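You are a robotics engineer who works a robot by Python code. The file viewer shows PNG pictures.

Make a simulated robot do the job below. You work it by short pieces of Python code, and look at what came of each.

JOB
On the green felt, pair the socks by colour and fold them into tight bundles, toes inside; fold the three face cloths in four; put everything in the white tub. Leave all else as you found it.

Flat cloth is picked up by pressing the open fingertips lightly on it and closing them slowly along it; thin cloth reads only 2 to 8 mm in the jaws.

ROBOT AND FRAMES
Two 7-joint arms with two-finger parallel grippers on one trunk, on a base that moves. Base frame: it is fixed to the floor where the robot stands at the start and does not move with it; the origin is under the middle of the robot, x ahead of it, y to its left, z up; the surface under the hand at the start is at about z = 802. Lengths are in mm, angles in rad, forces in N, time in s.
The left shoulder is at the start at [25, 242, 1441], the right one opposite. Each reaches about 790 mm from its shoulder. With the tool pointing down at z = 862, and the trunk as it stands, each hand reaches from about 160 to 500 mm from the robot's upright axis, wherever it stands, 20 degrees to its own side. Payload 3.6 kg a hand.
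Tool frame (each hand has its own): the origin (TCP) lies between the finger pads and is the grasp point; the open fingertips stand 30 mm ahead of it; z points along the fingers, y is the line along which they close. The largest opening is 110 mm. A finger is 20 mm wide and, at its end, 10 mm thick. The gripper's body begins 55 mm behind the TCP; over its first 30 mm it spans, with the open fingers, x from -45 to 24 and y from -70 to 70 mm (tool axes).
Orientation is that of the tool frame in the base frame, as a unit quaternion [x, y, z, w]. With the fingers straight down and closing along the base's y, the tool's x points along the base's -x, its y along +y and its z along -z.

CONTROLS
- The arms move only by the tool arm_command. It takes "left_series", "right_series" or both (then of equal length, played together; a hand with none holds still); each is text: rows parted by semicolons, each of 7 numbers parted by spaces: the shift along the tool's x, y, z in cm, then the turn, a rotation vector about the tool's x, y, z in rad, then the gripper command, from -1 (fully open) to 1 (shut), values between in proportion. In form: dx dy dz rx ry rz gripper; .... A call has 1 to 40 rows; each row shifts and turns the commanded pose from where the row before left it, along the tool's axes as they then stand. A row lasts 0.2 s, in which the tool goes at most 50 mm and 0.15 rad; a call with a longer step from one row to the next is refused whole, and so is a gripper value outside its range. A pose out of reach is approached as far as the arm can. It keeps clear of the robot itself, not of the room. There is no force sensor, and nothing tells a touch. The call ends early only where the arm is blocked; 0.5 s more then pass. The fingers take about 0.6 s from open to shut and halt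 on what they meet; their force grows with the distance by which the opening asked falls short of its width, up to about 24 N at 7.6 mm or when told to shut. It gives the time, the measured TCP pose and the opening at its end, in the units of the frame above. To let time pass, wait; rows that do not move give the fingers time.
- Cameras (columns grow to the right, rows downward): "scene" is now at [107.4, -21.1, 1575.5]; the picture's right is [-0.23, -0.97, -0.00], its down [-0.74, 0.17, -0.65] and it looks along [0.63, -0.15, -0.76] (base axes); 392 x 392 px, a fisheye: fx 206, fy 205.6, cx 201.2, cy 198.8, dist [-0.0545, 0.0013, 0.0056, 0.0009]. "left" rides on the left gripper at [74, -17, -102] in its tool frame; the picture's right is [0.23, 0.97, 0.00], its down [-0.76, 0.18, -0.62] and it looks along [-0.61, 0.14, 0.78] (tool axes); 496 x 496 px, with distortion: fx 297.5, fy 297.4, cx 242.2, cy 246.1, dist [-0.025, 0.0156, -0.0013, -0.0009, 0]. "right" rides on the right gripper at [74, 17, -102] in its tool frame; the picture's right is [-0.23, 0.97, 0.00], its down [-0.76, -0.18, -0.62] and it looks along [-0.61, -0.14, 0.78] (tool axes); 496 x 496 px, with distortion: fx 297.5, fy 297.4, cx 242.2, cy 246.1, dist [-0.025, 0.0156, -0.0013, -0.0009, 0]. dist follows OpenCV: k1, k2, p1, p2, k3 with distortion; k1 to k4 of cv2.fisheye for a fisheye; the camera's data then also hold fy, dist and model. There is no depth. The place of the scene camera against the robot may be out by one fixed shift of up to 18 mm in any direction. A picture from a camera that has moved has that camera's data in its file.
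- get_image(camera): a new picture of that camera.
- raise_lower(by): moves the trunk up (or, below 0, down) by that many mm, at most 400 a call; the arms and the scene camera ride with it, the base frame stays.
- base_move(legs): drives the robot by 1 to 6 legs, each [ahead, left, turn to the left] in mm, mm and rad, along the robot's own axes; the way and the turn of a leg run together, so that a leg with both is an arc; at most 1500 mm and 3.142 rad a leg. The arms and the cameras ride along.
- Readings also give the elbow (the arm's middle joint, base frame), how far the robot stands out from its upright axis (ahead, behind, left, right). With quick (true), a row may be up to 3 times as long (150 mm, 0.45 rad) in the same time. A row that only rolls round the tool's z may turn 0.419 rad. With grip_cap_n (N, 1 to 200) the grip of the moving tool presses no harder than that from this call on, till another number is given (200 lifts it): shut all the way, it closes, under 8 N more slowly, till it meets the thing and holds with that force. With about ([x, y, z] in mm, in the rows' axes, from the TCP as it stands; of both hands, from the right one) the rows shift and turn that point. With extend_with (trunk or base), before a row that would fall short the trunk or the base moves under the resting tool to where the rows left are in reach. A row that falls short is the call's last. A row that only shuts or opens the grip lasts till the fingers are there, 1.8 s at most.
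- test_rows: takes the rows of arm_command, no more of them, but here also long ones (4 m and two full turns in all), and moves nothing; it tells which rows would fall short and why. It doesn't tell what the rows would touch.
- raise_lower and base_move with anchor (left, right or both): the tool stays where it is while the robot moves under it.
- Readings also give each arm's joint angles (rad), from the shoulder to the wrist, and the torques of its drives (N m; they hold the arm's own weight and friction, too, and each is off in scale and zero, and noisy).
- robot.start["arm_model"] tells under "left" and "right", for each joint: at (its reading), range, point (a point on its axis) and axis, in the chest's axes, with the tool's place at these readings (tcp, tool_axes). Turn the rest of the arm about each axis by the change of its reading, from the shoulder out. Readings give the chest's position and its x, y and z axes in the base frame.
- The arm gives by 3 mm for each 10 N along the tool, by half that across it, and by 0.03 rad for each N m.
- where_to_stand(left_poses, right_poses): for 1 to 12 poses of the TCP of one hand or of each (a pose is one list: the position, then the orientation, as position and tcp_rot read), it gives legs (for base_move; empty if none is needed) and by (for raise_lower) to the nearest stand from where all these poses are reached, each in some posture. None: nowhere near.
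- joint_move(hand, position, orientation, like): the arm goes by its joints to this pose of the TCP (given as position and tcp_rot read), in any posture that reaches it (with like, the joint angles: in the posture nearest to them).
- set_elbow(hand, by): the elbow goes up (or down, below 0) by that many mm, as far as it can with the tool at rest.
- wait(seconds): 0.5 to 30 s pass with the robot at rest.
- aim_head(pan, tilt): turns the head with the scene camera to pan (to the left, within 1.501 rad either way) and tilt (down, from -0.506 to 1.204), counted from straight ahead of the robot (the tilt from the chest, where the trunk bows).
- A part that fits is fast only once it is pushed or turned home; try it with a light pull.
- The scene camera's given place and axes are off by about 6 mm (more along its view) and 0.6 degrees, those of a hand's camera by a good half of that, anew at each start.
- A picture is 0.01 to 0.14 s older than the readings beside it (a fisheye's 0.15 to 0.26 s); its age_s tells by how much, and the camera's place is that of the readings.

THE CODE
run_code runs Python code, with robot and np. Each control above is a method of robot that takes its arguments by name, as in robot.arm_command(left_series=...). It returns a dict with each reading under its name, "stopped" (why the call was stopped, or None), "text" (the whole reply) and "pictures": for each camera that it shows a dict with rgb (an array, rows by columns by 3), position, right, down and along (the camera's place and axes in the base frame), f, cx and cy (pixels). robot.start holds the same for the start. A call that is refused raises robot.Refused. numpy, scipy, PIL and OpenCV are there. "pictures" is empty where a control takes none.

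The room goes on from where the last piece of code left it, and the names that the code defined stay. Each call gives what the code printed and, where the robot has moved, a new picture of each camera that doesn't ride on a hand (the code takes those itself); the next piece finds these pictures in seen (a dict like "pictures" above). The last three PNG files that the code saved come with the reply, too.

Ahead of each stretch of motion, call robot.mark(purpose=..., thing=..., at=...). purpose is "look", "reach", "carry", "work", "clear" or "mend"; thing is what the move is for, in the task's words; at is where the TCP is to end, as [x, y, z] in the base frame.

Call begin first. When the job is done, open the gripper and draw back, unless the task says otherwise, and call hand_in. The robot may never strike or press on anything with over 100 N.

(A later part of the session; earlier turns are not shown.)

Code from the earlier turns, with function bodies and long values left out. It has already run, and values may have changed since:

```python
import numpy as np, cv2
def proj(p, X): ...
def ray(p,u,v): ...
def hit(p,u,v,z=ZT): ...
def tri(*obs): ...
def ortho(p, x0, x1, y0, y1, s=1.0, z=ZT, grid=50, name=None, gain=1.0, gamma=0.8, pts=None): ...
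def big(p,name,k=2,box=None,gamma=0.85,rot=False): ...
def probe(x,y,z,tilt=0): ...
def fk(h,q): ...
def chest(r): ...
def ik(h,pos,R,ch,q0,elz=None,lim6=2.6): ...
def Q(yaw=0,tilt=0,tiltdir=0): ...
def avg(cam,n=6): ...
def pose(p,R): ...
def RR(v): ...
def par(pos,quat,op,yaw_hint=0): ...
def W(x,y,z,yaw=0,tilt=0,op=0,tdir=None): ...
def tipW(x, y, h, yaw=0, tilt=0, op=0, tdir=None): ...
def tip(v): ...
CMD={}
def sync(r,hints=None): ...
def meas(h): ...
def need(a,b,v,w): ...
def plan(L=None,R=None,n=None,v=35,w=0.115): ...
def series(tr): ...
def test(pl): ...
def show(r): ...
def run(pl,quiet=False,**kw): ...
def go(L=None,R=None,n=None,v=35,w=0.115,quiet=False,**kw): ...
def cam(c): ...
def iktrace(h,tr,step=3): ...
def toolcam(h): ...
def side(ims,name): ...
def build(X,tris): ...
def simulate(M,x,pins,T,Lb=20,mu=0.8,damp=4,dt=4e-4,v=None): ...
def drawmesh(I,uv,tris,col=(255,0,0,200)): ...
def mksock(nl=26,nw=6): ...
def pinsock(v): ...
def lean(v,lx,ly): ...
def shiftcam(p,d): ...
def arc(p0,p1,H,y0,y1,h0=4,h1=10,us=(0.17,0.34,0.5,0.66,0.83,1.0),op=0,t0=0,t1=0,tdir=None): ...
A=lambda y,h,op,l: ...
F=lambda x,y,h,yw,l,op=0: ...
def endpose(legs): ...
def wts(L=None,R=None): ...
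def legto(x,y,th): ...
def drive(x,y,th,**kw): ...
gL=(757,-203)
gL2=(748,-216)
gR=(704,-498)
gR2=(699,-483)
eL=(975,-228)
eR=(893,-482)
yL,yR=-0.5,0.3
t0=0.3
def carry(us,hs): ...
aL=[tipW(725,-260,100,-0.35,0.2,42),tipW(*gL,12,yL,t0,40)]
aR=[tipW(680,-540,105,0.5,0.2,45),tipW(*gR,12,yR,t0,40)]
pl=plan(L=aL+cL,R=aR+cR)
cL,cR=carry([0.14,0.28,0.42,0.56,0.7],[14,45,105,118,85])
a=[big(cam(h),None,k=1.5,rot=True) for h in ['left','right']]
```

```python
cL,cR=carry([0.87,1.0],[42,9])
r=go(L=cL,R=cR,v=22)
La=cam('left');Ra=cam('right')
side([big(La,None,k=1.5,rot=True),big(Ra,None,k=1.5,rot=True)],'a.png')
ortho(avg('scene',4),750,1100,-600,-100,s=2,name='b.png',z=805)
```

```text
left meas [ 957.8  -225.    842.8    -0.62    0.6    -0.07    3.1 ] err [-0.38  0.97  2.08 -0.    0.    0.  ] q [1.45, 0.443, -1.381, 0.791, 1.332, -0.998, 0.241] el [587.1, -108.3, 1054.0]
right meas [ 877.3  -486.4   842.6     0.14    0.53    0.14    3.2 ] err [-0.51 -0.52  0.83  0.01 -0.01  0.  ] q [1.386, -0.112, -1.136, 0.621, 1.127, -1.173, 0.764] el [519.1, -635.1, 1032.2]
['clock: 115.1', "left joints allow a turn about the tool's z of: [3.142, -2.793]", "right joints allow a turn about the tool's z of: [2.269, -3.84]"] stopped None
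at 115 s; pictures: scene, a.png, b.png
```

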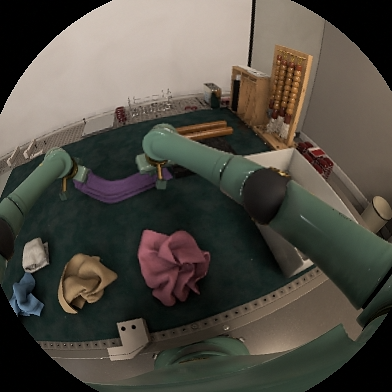

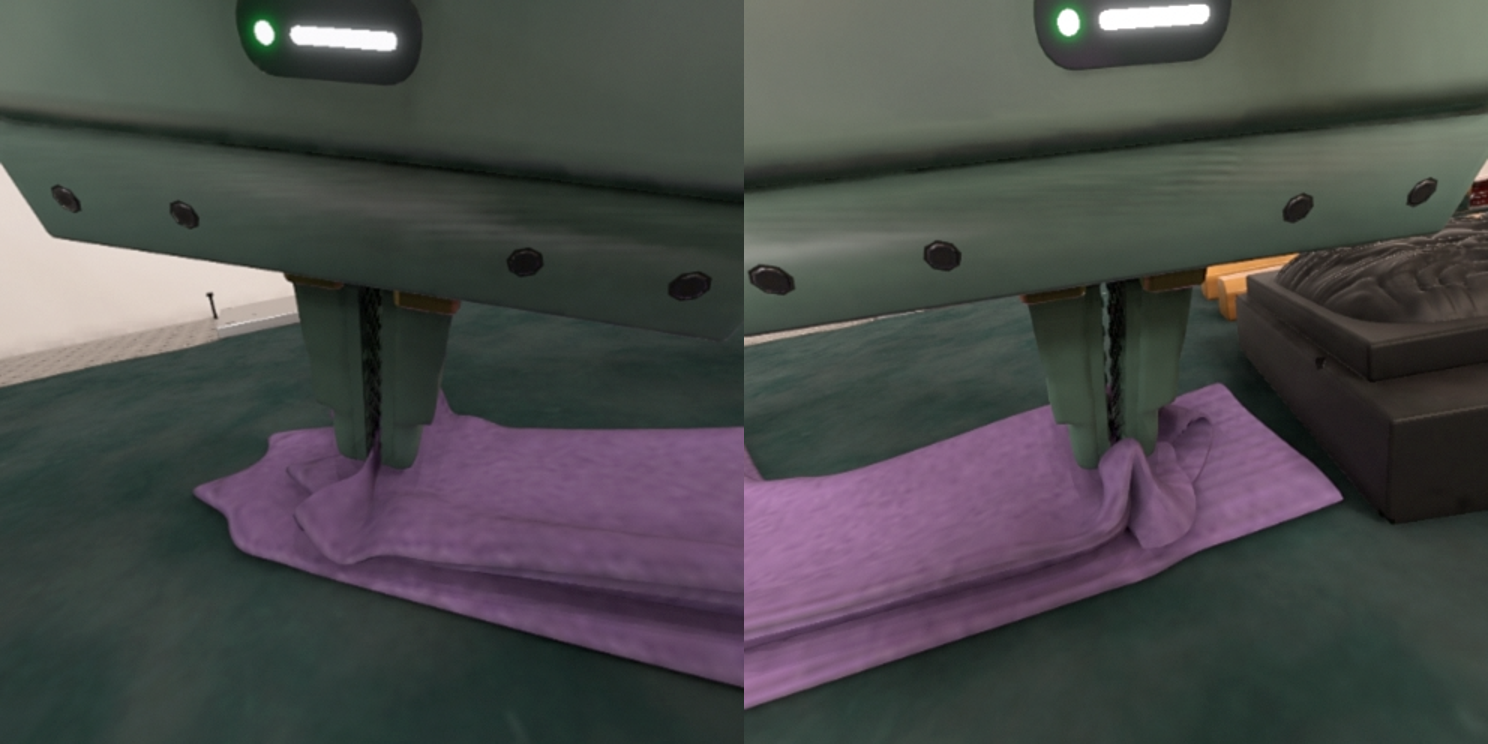

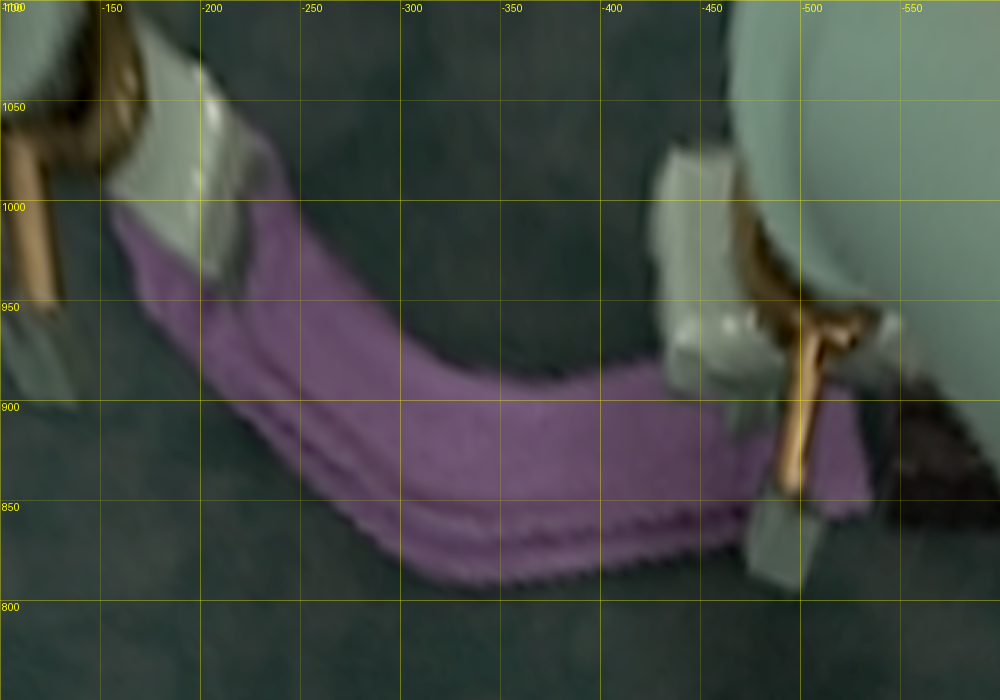

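```python
robot.mark(purpose="clear",thing="purple socks",at=[720,-610,990])
yL=-0.47; tL=0.63; g=(978,-224)
pl=plan(L=[tipW(976,-227,8,-0.58,0.6,14,tdir=-0.18),tipW(977,-225,15,-0.52,0.62,40,tdir=-0.33),tipW(*g,22,yL,tL,62),tipW(*g,16,yL,tL,62)],
        R=[tipW(893,-484,4,0.13,0.55,8,tdir=0.2),tipW(895,-497,4,0.13,0.55,38,tdir=0.15),tipW(875,-497,60,0.13,0.5,40,tdir=0.15),tipW(730,-600,160,0.3,0.25,50)],n=[2,3,None,None])
test(pl); r=run(pl)
La=cam('left');Ra=cam('right')
side([big(La,None,k=1.5,rot=True),big(Ra,None,k=1.5,rot=True)],'a.png')
ortho(avg('scene',4),750,1100,-600,-100,s=2,name='b.png',z=805)
```

```text
13 rows: every row is in reach
left meas [ 962.2  -215.4   849.6    -0.47    0.57   -0.29   62.4 ] err [-0.04  0.6   1.47  0.    0.   -0.  ] q [1.412, 0.459, -1.206, 0.675, 1.592, -0.963, 0.052] el [582.1, -101.0, 1049.5]
right meas [ 721.9  -602.3   994.9     0.3     0.23    0.07   50.3 ] err [-1.01 -0.11  1.36 -0.   -0.01 -0.  ] q [1.515, 0.473, -1.084, 1.618, 1.963, -2.166, 1.33] el [491.4, -809.7, 1081.4]
['clock: 118.7', "left joints allow a turn about the tool's z of: [2.967, -2.967]", "right joints allow a turn about the tool's z of: [1.745, -4.538]"] stopped None
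at 119 s; pictures: scene, a.png, b.png
```

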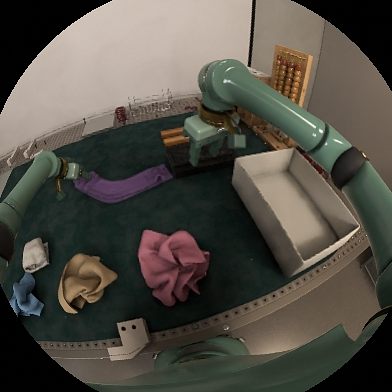

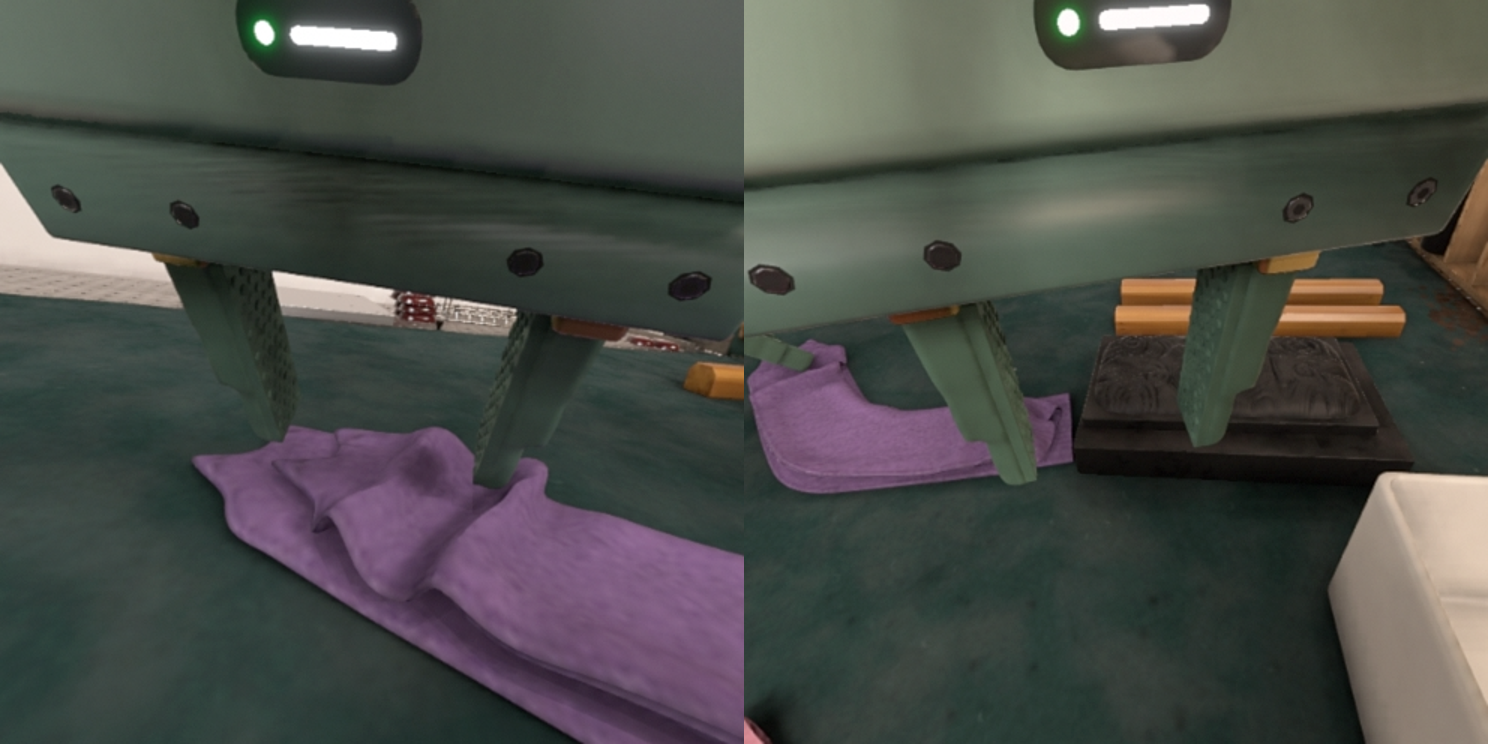

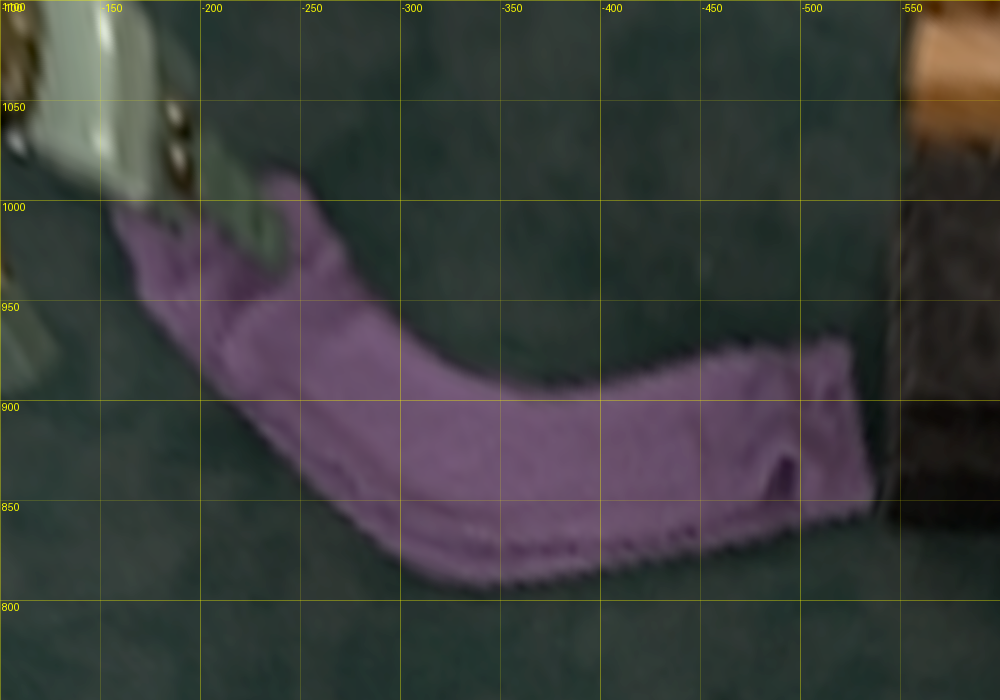

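```python
robot.mark(purpose="reach",thing="toes of both purple socks",at=[962,-216,832])
A=lambda p,h,op: lean(tipW(*p,h,yL,tL,op),-0.008,-0.016)
g=(977,-224); g2=(973,-232)
r=go(L=[A(g,-1.2,62)],n=[3]); print(r['left_joint torques'])
a=big(cam('left'),None,k=1.5,rot=True)
r=go(L=[A(g2,-0.8,0),A(g2,-0.3,0)],n=[8,1])
side([a,big(cam('left'),None,k=1.5,rot=True)],'a.png')
ortho(avg('scene',4),750,1100,-600,-100,s=2,name='b.png',z=805)
```

```text
left meas [ 962.   -213.7   835.7    -0.47    0.56   -0.31   62.  ] err [ 0.53  1.85  4.77 -0.    0.01 -0.01] q [1.391, 0.422, -1.171, 0.592, 1.625, -0.937, -0.045] el [580.6, -112.0, 1044.3]
right meas [ 721.5  -602.3   996.5     0.3     0.23    0.07   50.3 ] err [-1.41 -0.11  2.96 -0.   -0.   -0.  ] q [1.515, 0.471, -1.084, 1.618, 1.963, -2.166, 1.33] el [491.4, -809.7, 1081.4]
['clock: 119.7', "left joints allow a turn about the tool's z of: [2.967, -2.967]"] stopped None
[13.34, 0.71, 3.03, 2.01, 0.03, -0.09, 0.06]
left meas [ 958.3  -223.8   835.7    -0.47    0.56   -0.3     6.6 ] err [ 0.83 -0.25  3.87 -0.    0.01 -0.  ] q [1.405, 0.45, -1.257, 0.668, 1.628, -0.916, 0.038] el [583.0, -102.8, 1044.1]
right meas [ 721.8  -602.5   996.      0.3     0.23    0.07   50.3 ] err [-1.11 -0.31  2.46 -0.   -0.01 -0.  ] q [1.515, 0.473, -1.084, 1.618, 1.963, -2.166, 1.33] el [491.4, -809.7, 1081.4]
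['clock: 131.9', "left joints allow a turn about the tool's z of: [2.967, -2.967]"] stopped None
at 132 s; pictures: scene, a.png, b.png
```

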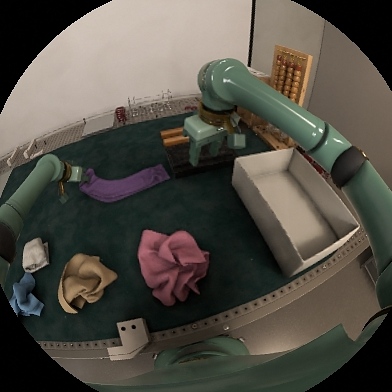

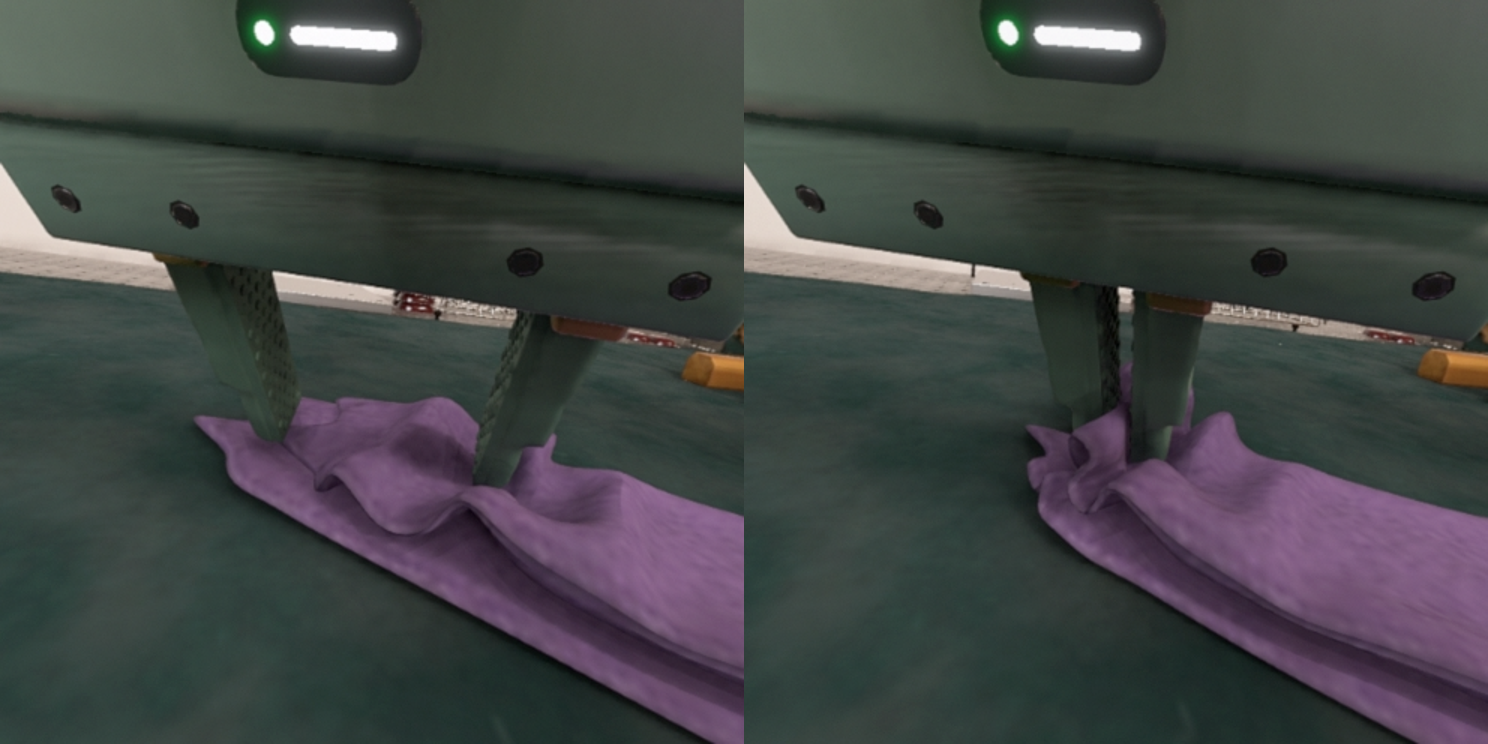

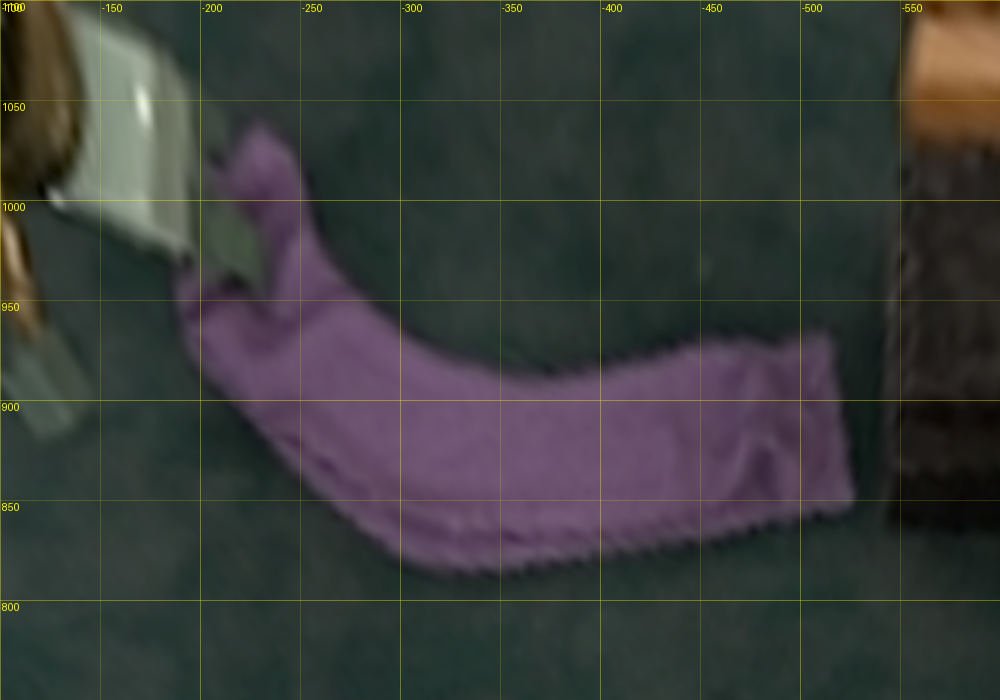

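```python
robot.mark(purpose="work",thing="purple socks: fold toes onto the legs",at=[878,-448,847])
Lw=arc((973,-232),(891,-452),100,-0.47,-0.12,h1=14,t0=0.63,t1=0.5,tdir=-0.4)
Lw[-1]=tipW(891,-452,14,-0.12,0.5,0,tdir=-0.25); Lw[-2]=lean(Lw[-2],0,0.04)
tR=tipW(520,-560,185,0.45,0,60)
Rw=[CMD['right']+(tR-CMD['right'])*u for u in [0.15,0.4,0.65,0.85,0.97,1]]
pl=plan(L=Lw,R=Rw,v=28); test(pl); r=run(pl)
Rp1=cam('right')
side([big(cam('left'),None,k=1.6,rot=True),big(Rp1,None,k=1.6,rot=True)],'a.png')
ortho(avg('scene',4),750,1100,-600,-100,s=2,name='b.png',z=805)
```

```text
15 rows: every row is in reach
left meas [ 877.4  -449.5   850.8    -0.12    0.49   -0.12    6.5 ] err [ 0.34 -1.06  3.72  0.    0.    0.  ] q [1.517, 0.093, -1.522, 0.867, 1.356, -1.239, 1.26] el [591.6, -220.3, 1064.7]
right meas [ 520.   -558.1  1017.3     0.45    0.      0.     59.2 ] err [ 0.   1.9  0.3 -0.   0.   0. ] q [1.791, 0.588, -1.34, 2.234, 2.499, -2.175, 1.838] el [476.2, -838.8, 1152.9]
['clock: 135.5', "left joints allow a turn about the tool's z of: [4.189, -1.745]", "right joints allow a turn about the tool's z of: [2.443, -5.236]"] stopped None
at 136 s; pictures: scene, a.png, b.png
```

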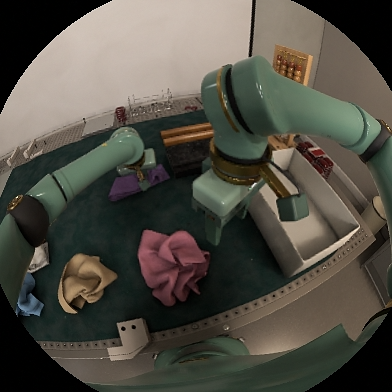

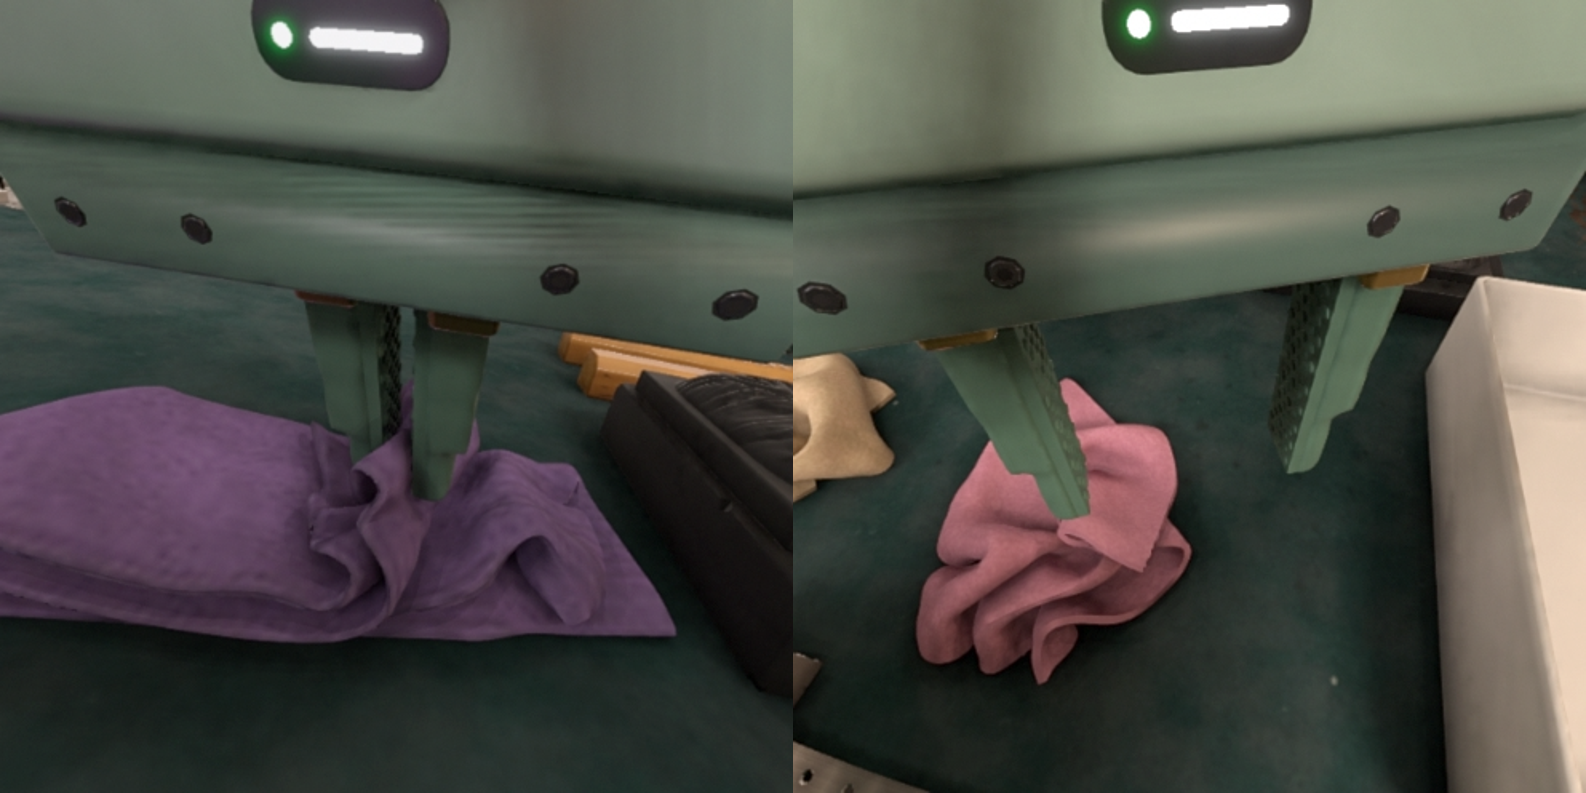

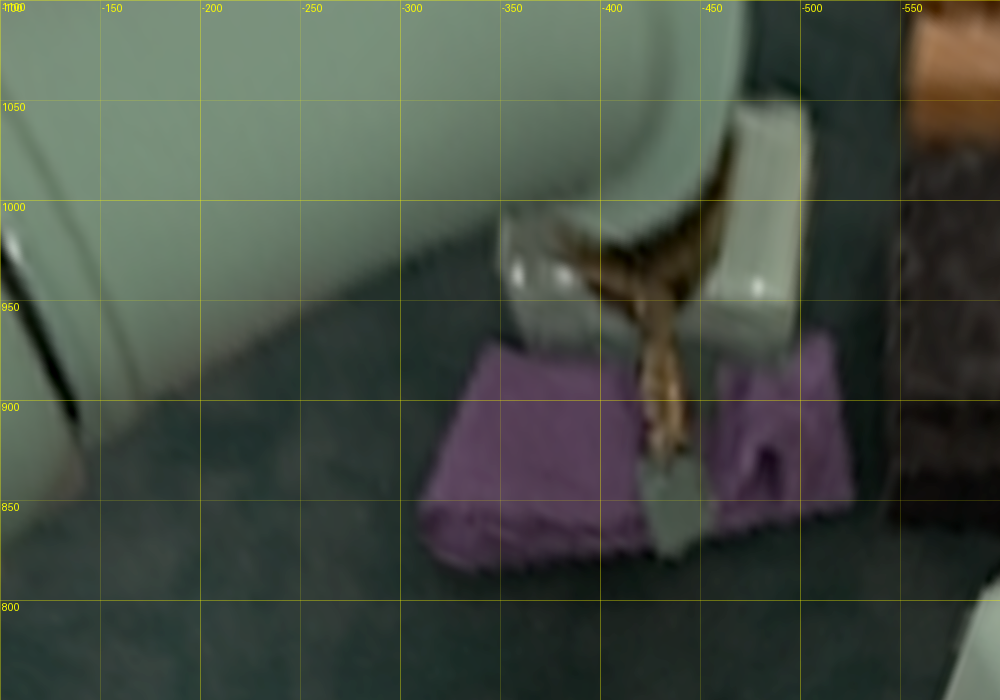

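```python
Lb1=cam('left')
robot.mark(purpose="reach",thing="purple socks' folded heel end",at=[860,-345,880])
r=go(L=[tipW(891,-459,19,-0.12,0.5,28,tdir=-0.25),tipW(888,-460,48,-0.12,0.48,36,tdir=-0.25),tipW(875,-410,80,-0.15,0.42,50),tipW(868,-358,60,-0.18,0.36,58)],n=[3,2,None,None],v=28)
La=cam('left'); big(La,'a.png',k=2,rot=True); big(Lb1,'c.png',k=2,rot=True)
ortho(La,780,980,-570,-250,s=3,name='b.png',z=812)
```

```text
left meas [ 856.6  -354.8   895.6    -0.18    0.35   -0.06   57.4 ] err [-1.    1.31  2.   -0.   -0.    0.  ] q [1.592, 0.384, -1.48, 1.19, 1.6, -1.518, 1.244] el [597.3, -124.4, 1091.7]
right meas [ 520.   -558.3  1017.4     0.45    0.     -0.01   59.2 ] err [ 0.    1.7   0.4  -0.    0.   -0.01] q [1.801, 0.585, -1.347, 2.231, 2.508, -2.178, 1.841] el [473.7, -838.7, 1155.2]
['clock: 138.3', "left joints allow a turn about the tool's z of: [4.189, -1.745]"] stopped None
at 138 s; pictures: scene, a.png, c.png, b.png
```

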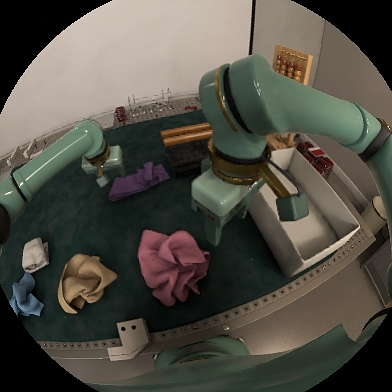

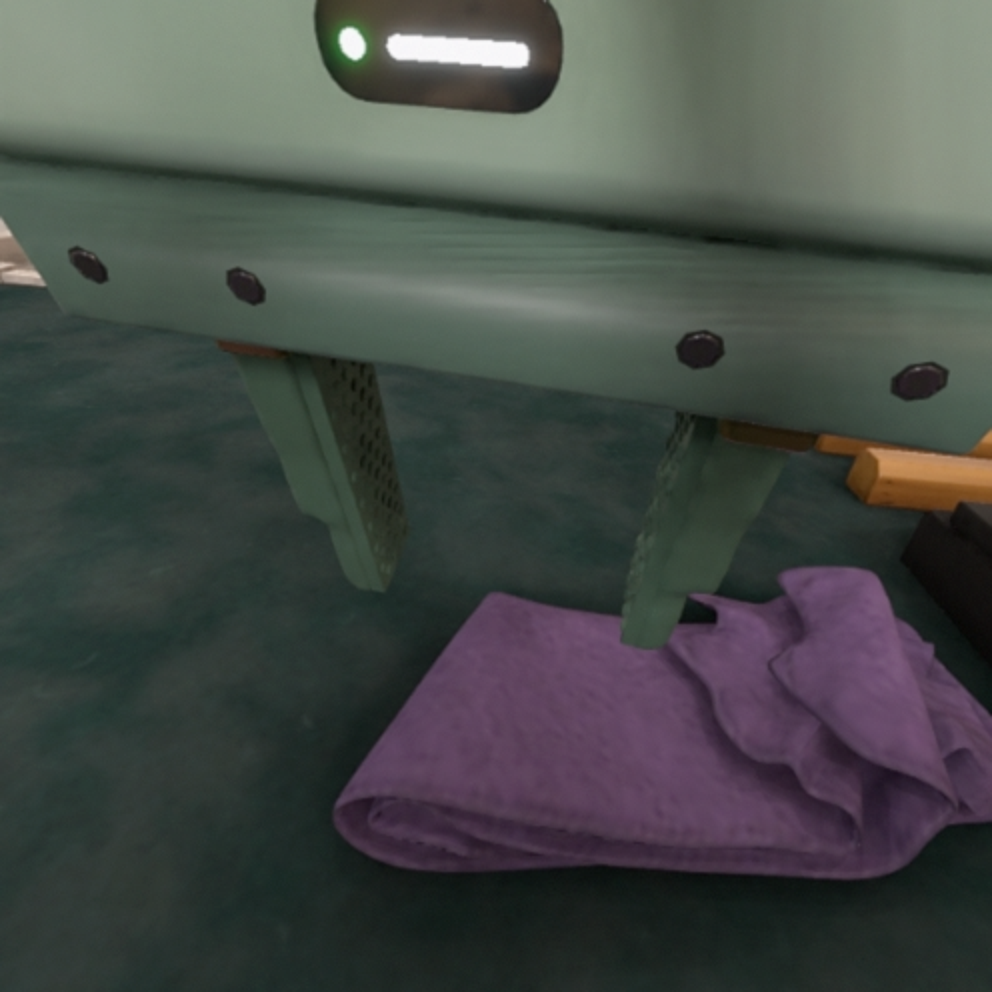

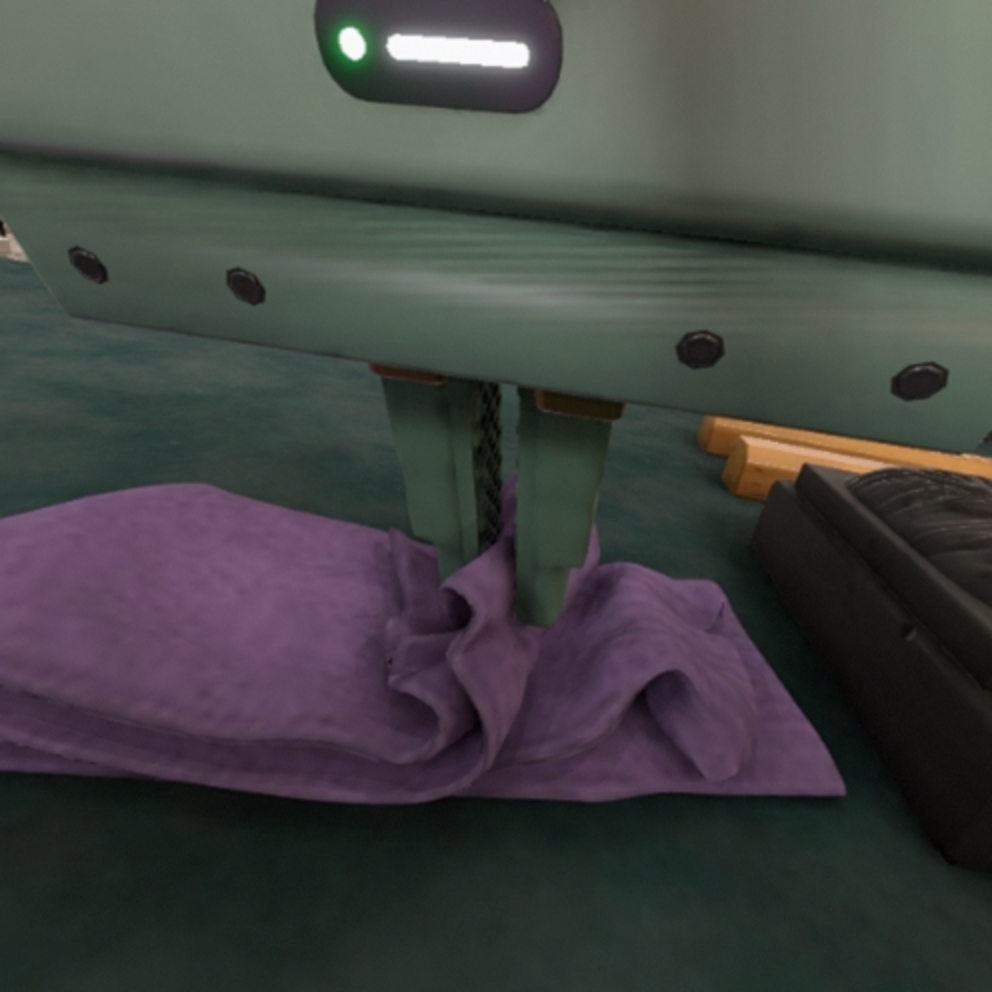

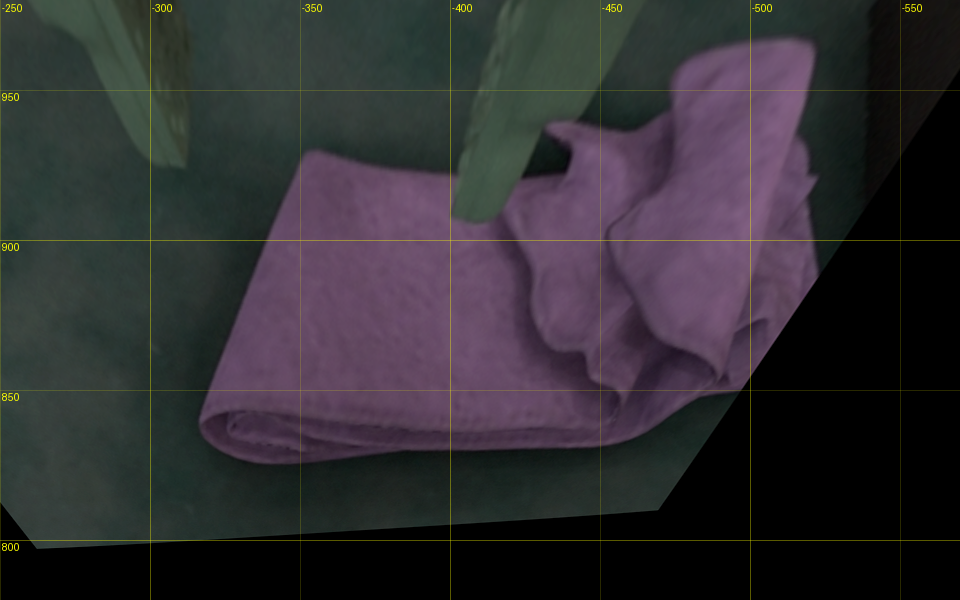

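```python
def rp(p,u,v,k=2): return (p,495.5-u/k,495.5-v/k)
print('box lid corner',tri(rp(Lb1,805,464),rp(La,958,503)),'slab',tri(rp(Lb1,777,481),rp(La,927,511)),'foot',hit(*rp(Lb1,950,862)))
yw=-0.2; tl=0.33
A=lambda y,h,op,l: lean(tipW(876+(y+352)*0.15,y,h,yw,tl,op),-l*0.2,-l)
r=go(L=[A(-353,25,58,0.05),A(-353,2.8,58,0.06)],n=[3,3]); print(r['left_joint torques'])
a=big(cam('left'),None,k=1.6,rot=True)
r=go(L=[A(-358,3.8,0,0.02),A(-358,4.5,0,0.02)],n=[4,1])
side([a,big(cam('left'),None,k=1.6,rot=True)],'a.png')
ortho(avg('scene',4),750,1100,-600,-100,s=2,name='b.png',z=805)
```

```text
box lid corner (array([ 984.56, -559.39,  841.05]), [1.2200554282141518, 1.2200554282144735]) slab (array([ 996.4 , -557.24,  828.76]), [0.8812184391945873, 0.8812184391942521]) foot [ 850.2  -552.13  802.  ]
left meas [ 868.4  -348.1   839.2    -0.2     0.31   -0.13   57.4 ] err [ 1.72  1.2   2.83  0.    0.   -0.  ] q [1.484, 0.349, -1.44, 1.026, 1.567, -1.367, 1.04] el [593.1, -135.0, 1057.5]
right meas [ 519.6  -558.   1017.6     0.45    0.     -0.01   59.2 ] err [-0.4   2.    0.6  -0.    0.   -0.01] q [1.799, 0.585, -1.347, 2.231, 2.508, -2.178, 1.841] el [473.7, -838.7, 1155.2]
['clock: 139.9', "left joints allow a turn about the tool's z of: [4.014, -1.92]"] stopped None
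[14.85, -1.11, 6.13, 1.05, -0.18, 0.3, -0.03]
left meas [ 866.1  -355.7   839.7    -0.2     0.32   -0.09    7.  ] err [ 0.41 -0.22  1.58  0.    0.   -0.  ] q [1.494, 0.325, -1.461, 1.031, 1.543, -1.398, 1.093] el [594.7, -145.8, 1060.4]
right meas [ 519.7  -558.1  1017.4     0.45    0.     -0.01   59.2 ] err [-0.3   1.9   0.4  -0.    0.   -0.01] q [1.799, 0.585, -1.347, 2.231, 2.508, -2.178, 1.841] el [479.1, -840.5, 1153.6]
['clock: 141.3', "left joints allow a turn about the tool's z of: [4.014, -1.92]"] stopped None
at 141 s; pictures: scene, a.png, b.png
```

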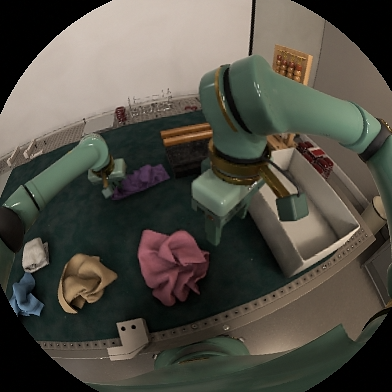

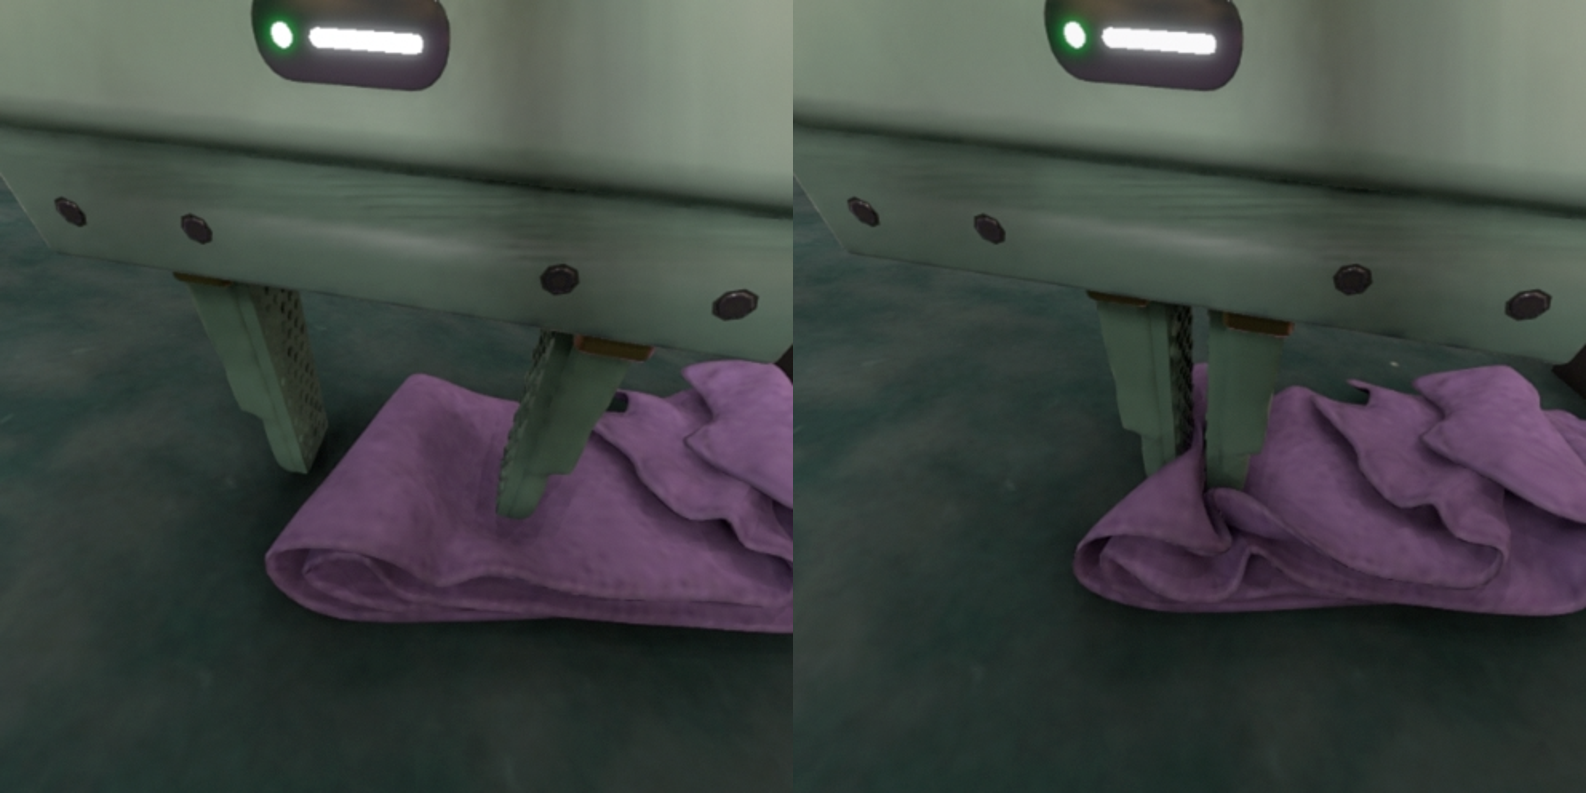

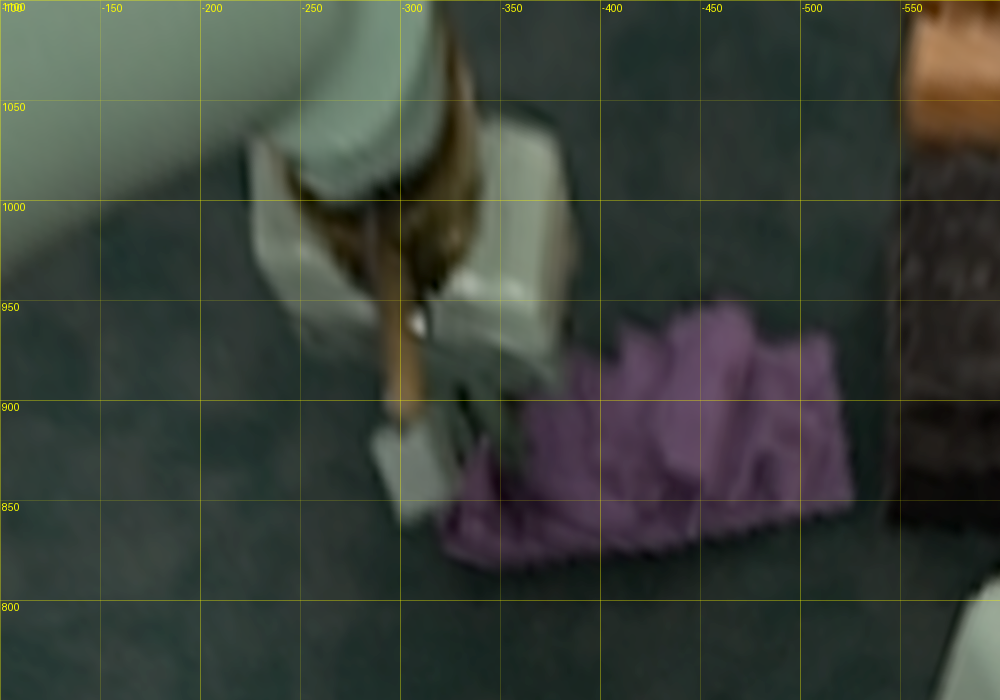

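```python
robot.mark(purpose="work",thing="purple socks: fold over the toes into a bundle",at=[878,-504,857])
F=lambda x,y,h,yw,t,l,op=0: lean(tipW(x,y,h,yw,t,op),-l*np.sin(yw),l*np.cos(yw))
pl=plan(L=[F(877,-370,45,-0.15,0.36,0.04),F(882,-412,76,-0.05,0.43,0.12),F(887,-456,66,0.03,0.5,0.18),F(890,-486,40,0.08,0.54,0.2),F(891,-499,25,0.1,0.55,0.2)],v=25); test(pl); iktrace('left',pl['left'],20)
r=run(pl)
side([big(cam('left'),None,k=1.6,rot=True),big(avg('scene',3),None,k=8,box=(100,125,199,224))],'a.png')
```

```text
10 rows: left hand would fall short: row 9, 10 (row 9: the arm is stretched; short by 22.0 mm and 0.035 rad; the last pose is in reach with the trunk moved by -50.0 mm; with extend_with the robot looks for a place from which the rows are in reach)
0 [ 865.69 -355.48  838.12   -0.2 ] [ 1.49  0.32 -1.46  1.02  1.54 -1.39  1.08] err 0.0 el [ 594. -147. 1058.]
10 [ 876.07 -506.19  857.23    0.1 ] [ 1.53 -0.37 -1.57  0.27  1.23 -1.38  1.44] err 20.3 el [ 543. -352. 1074.]
!!! SHORT/STOP
left meas [ 873.9  -478.    888.1     0.06    0.52    0.22    6.7 ] err [-2.17 28.19 30.87 -0.04 -0.01 -0.03] q [1.604, -0.354, -1.597, 0.236, 1.388, -1.454, 1.339] el [547.5, -349.3, 1093.8]
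right meas [ 520.1  -558.3  1017.3     0.45    0.     -0.01   59.2 ] err [ 0.1   1.7   0.3  -0.    0.   -0.01] q [1.798, 0.585, -1.347, 2.229, 2.505, -2.178, 1.84] el [476.7, -837.2, 1154.3]
['clock: 143.6', 'left hand out of reach, approached as far as the arm can: row 9 (row 9: the arm is stretched; short by 23.0 mm and 0.035 rad)', "left joints allow a turn about the tool's z of: [4.363, -1.571]"] stopped None
Traceback (most recent call last):
  File "code49", line 5, in <module>
    r=run(pl)
Exception: stopped: 4]
right_elbow: [476.7, -837.2, 1154.3]
left joints allow a turn about the tool's z of: [4.363, -1.571]
trunk travel left (down, up): [-254.0, 509.0]
robot x, y, heading: [170.0, -402.5, -0.138]
stands out: [731.0, 306.0, 310.0, 456.0]
chest position: [239.9, -413.1, 1141.5]
chest axes: [[0.9721, -0.1354, -0.1918], [0.138, 0.9904, 0.0002], [0.1899, -0.0267, 0.9814]]
head pan, tilt: [-0.227, 0.867]
at 144 s; pictures: scene
```

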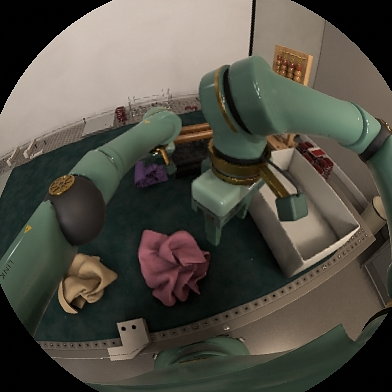

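```python
def sgo(L=None,R=None,n=None,v=35,w=0.115,**kw):
    pl=plan(L,R,n,v,w); t=test(pl)
    if 'every row is in reach' not in t: raise Exception('not run')
    return run(pl,**kw)
r=sgo(L=[F(890,-488,42,0.06,0.55,0.08),F(891,-499,25,0.08,0.56,0.02)],n=[2,2])
side([big(cam('left'),None,k=1.6,rot=True),big(avg('scene',3),None,k=8,box=(100,125,199,224))],'a.png')
```

```text
4 rows: every row is in reach
left meas [ 873.7  -498.2   859.      0.08    0.55    0.06    6.7 ] err [-1.46  2.64  1.28 -0.   -0.   -0.  ] q [1.546, -0.253, -1.588, 0.429, 1.309, -1.299, 1.436] el [563.9, -320.3, 1072.4]
right meas [ 519.8  -558.5  1017.4     0.45    0.     -0.01   59.2 ] err [-0.3 -0.2  0.1  0.   0.   0. ] q [1.796, 0.585, -1.347, 2.229, 2.505, -2.176, 1.84] el [476.7, -837.2, 1154.3]
['clock: 144.8', "left joints allow a turn about the tool's z of: [4.363, -1.571]"] stopped None
at 145 s; pictures: scene, a.png
```

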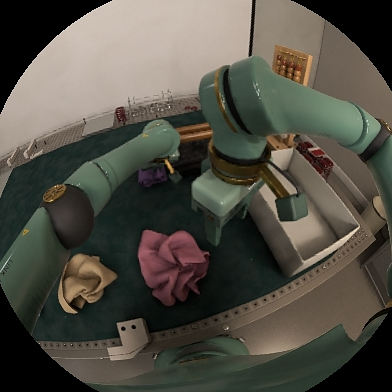

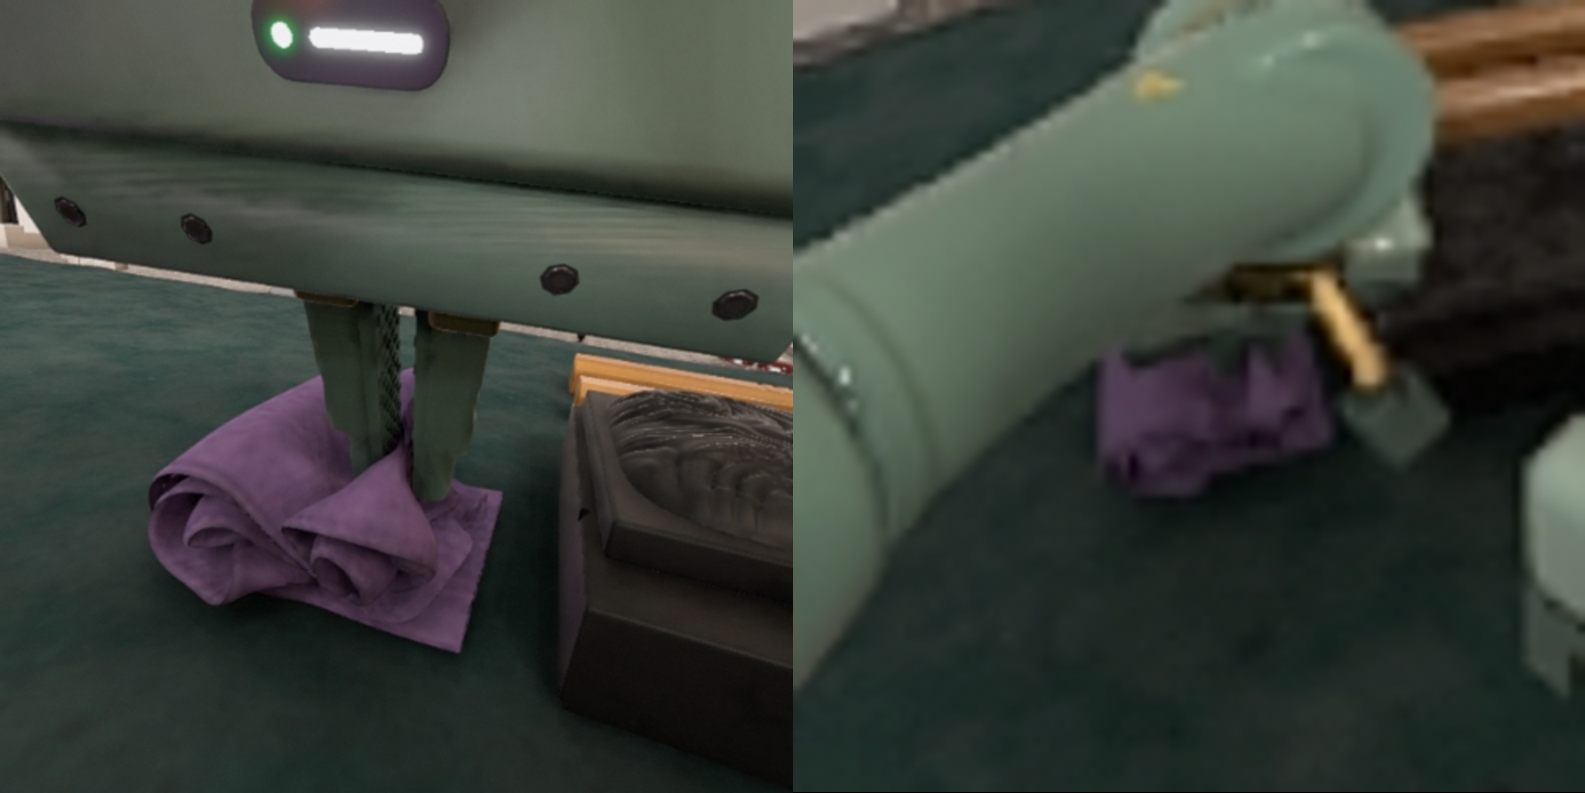

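```python
robot.mark(purpose="clear",thing="purple sock bundle",at=[800,-440,950])
r=sgo(L=[F(891,-508,22,0.08,0.56,0.0,28),F(880,-514,58,0.08,0.54,0.0,30),tipW(800,-440,125,-0.1,0.3,45)],n=[3,2,None],quiet=True)
La=cam('left'); a=big(La,None,k=1.6,rot=True)
robot.mark(purpose="reach",thing="pink cloth",at=[590,-330,1010])
r=sgo(L=[tipW(680,-365,165,-0.5,0.1,45),tipW(590,-330,180,-0.9,0,60)])
Lp1=cam('left'); Rp1=cam('right'); Sp1=avg('scene',6)
side([a,big(Lp1,None,k=1.6,rot=True)],'a.png')
side([ortho(Lp1,430,720,-600,-330,s=2.8,z=825),ortho(Rp1,430,720,-600,-330,s=2.8,z=825)],'b.png')
```

```text
9 rows: every row is in reach
9 rows: every row is in reach
left meas [ 590.2 -327.4 1013.    -0.9   -0.    -0.    59.8] err [ 0.2  2.6  1.   0.  -0.  -0. ] q [1.868, 0.67, -1.457, 2.131, 2.436, -2.066, 1.414] el [572.8, -39.7, 1167.5]
right meas [ 520.   -558.1  1017.3     0.45    0.     -0.01   59.2 ] err [-0.1  0.2  0.   0.   0.   0. ] q [1.798, 0.585, -1.347, 2.229, 2.505, -2.176, 1.84] el [476.7, -837.2, 1154.3]
['clock: 150.0', "left joints allow a turn about the tool's z of: [5.061, -2.443]"] stopped None
at 150 s; pictures: scene, a.png, b.png
```

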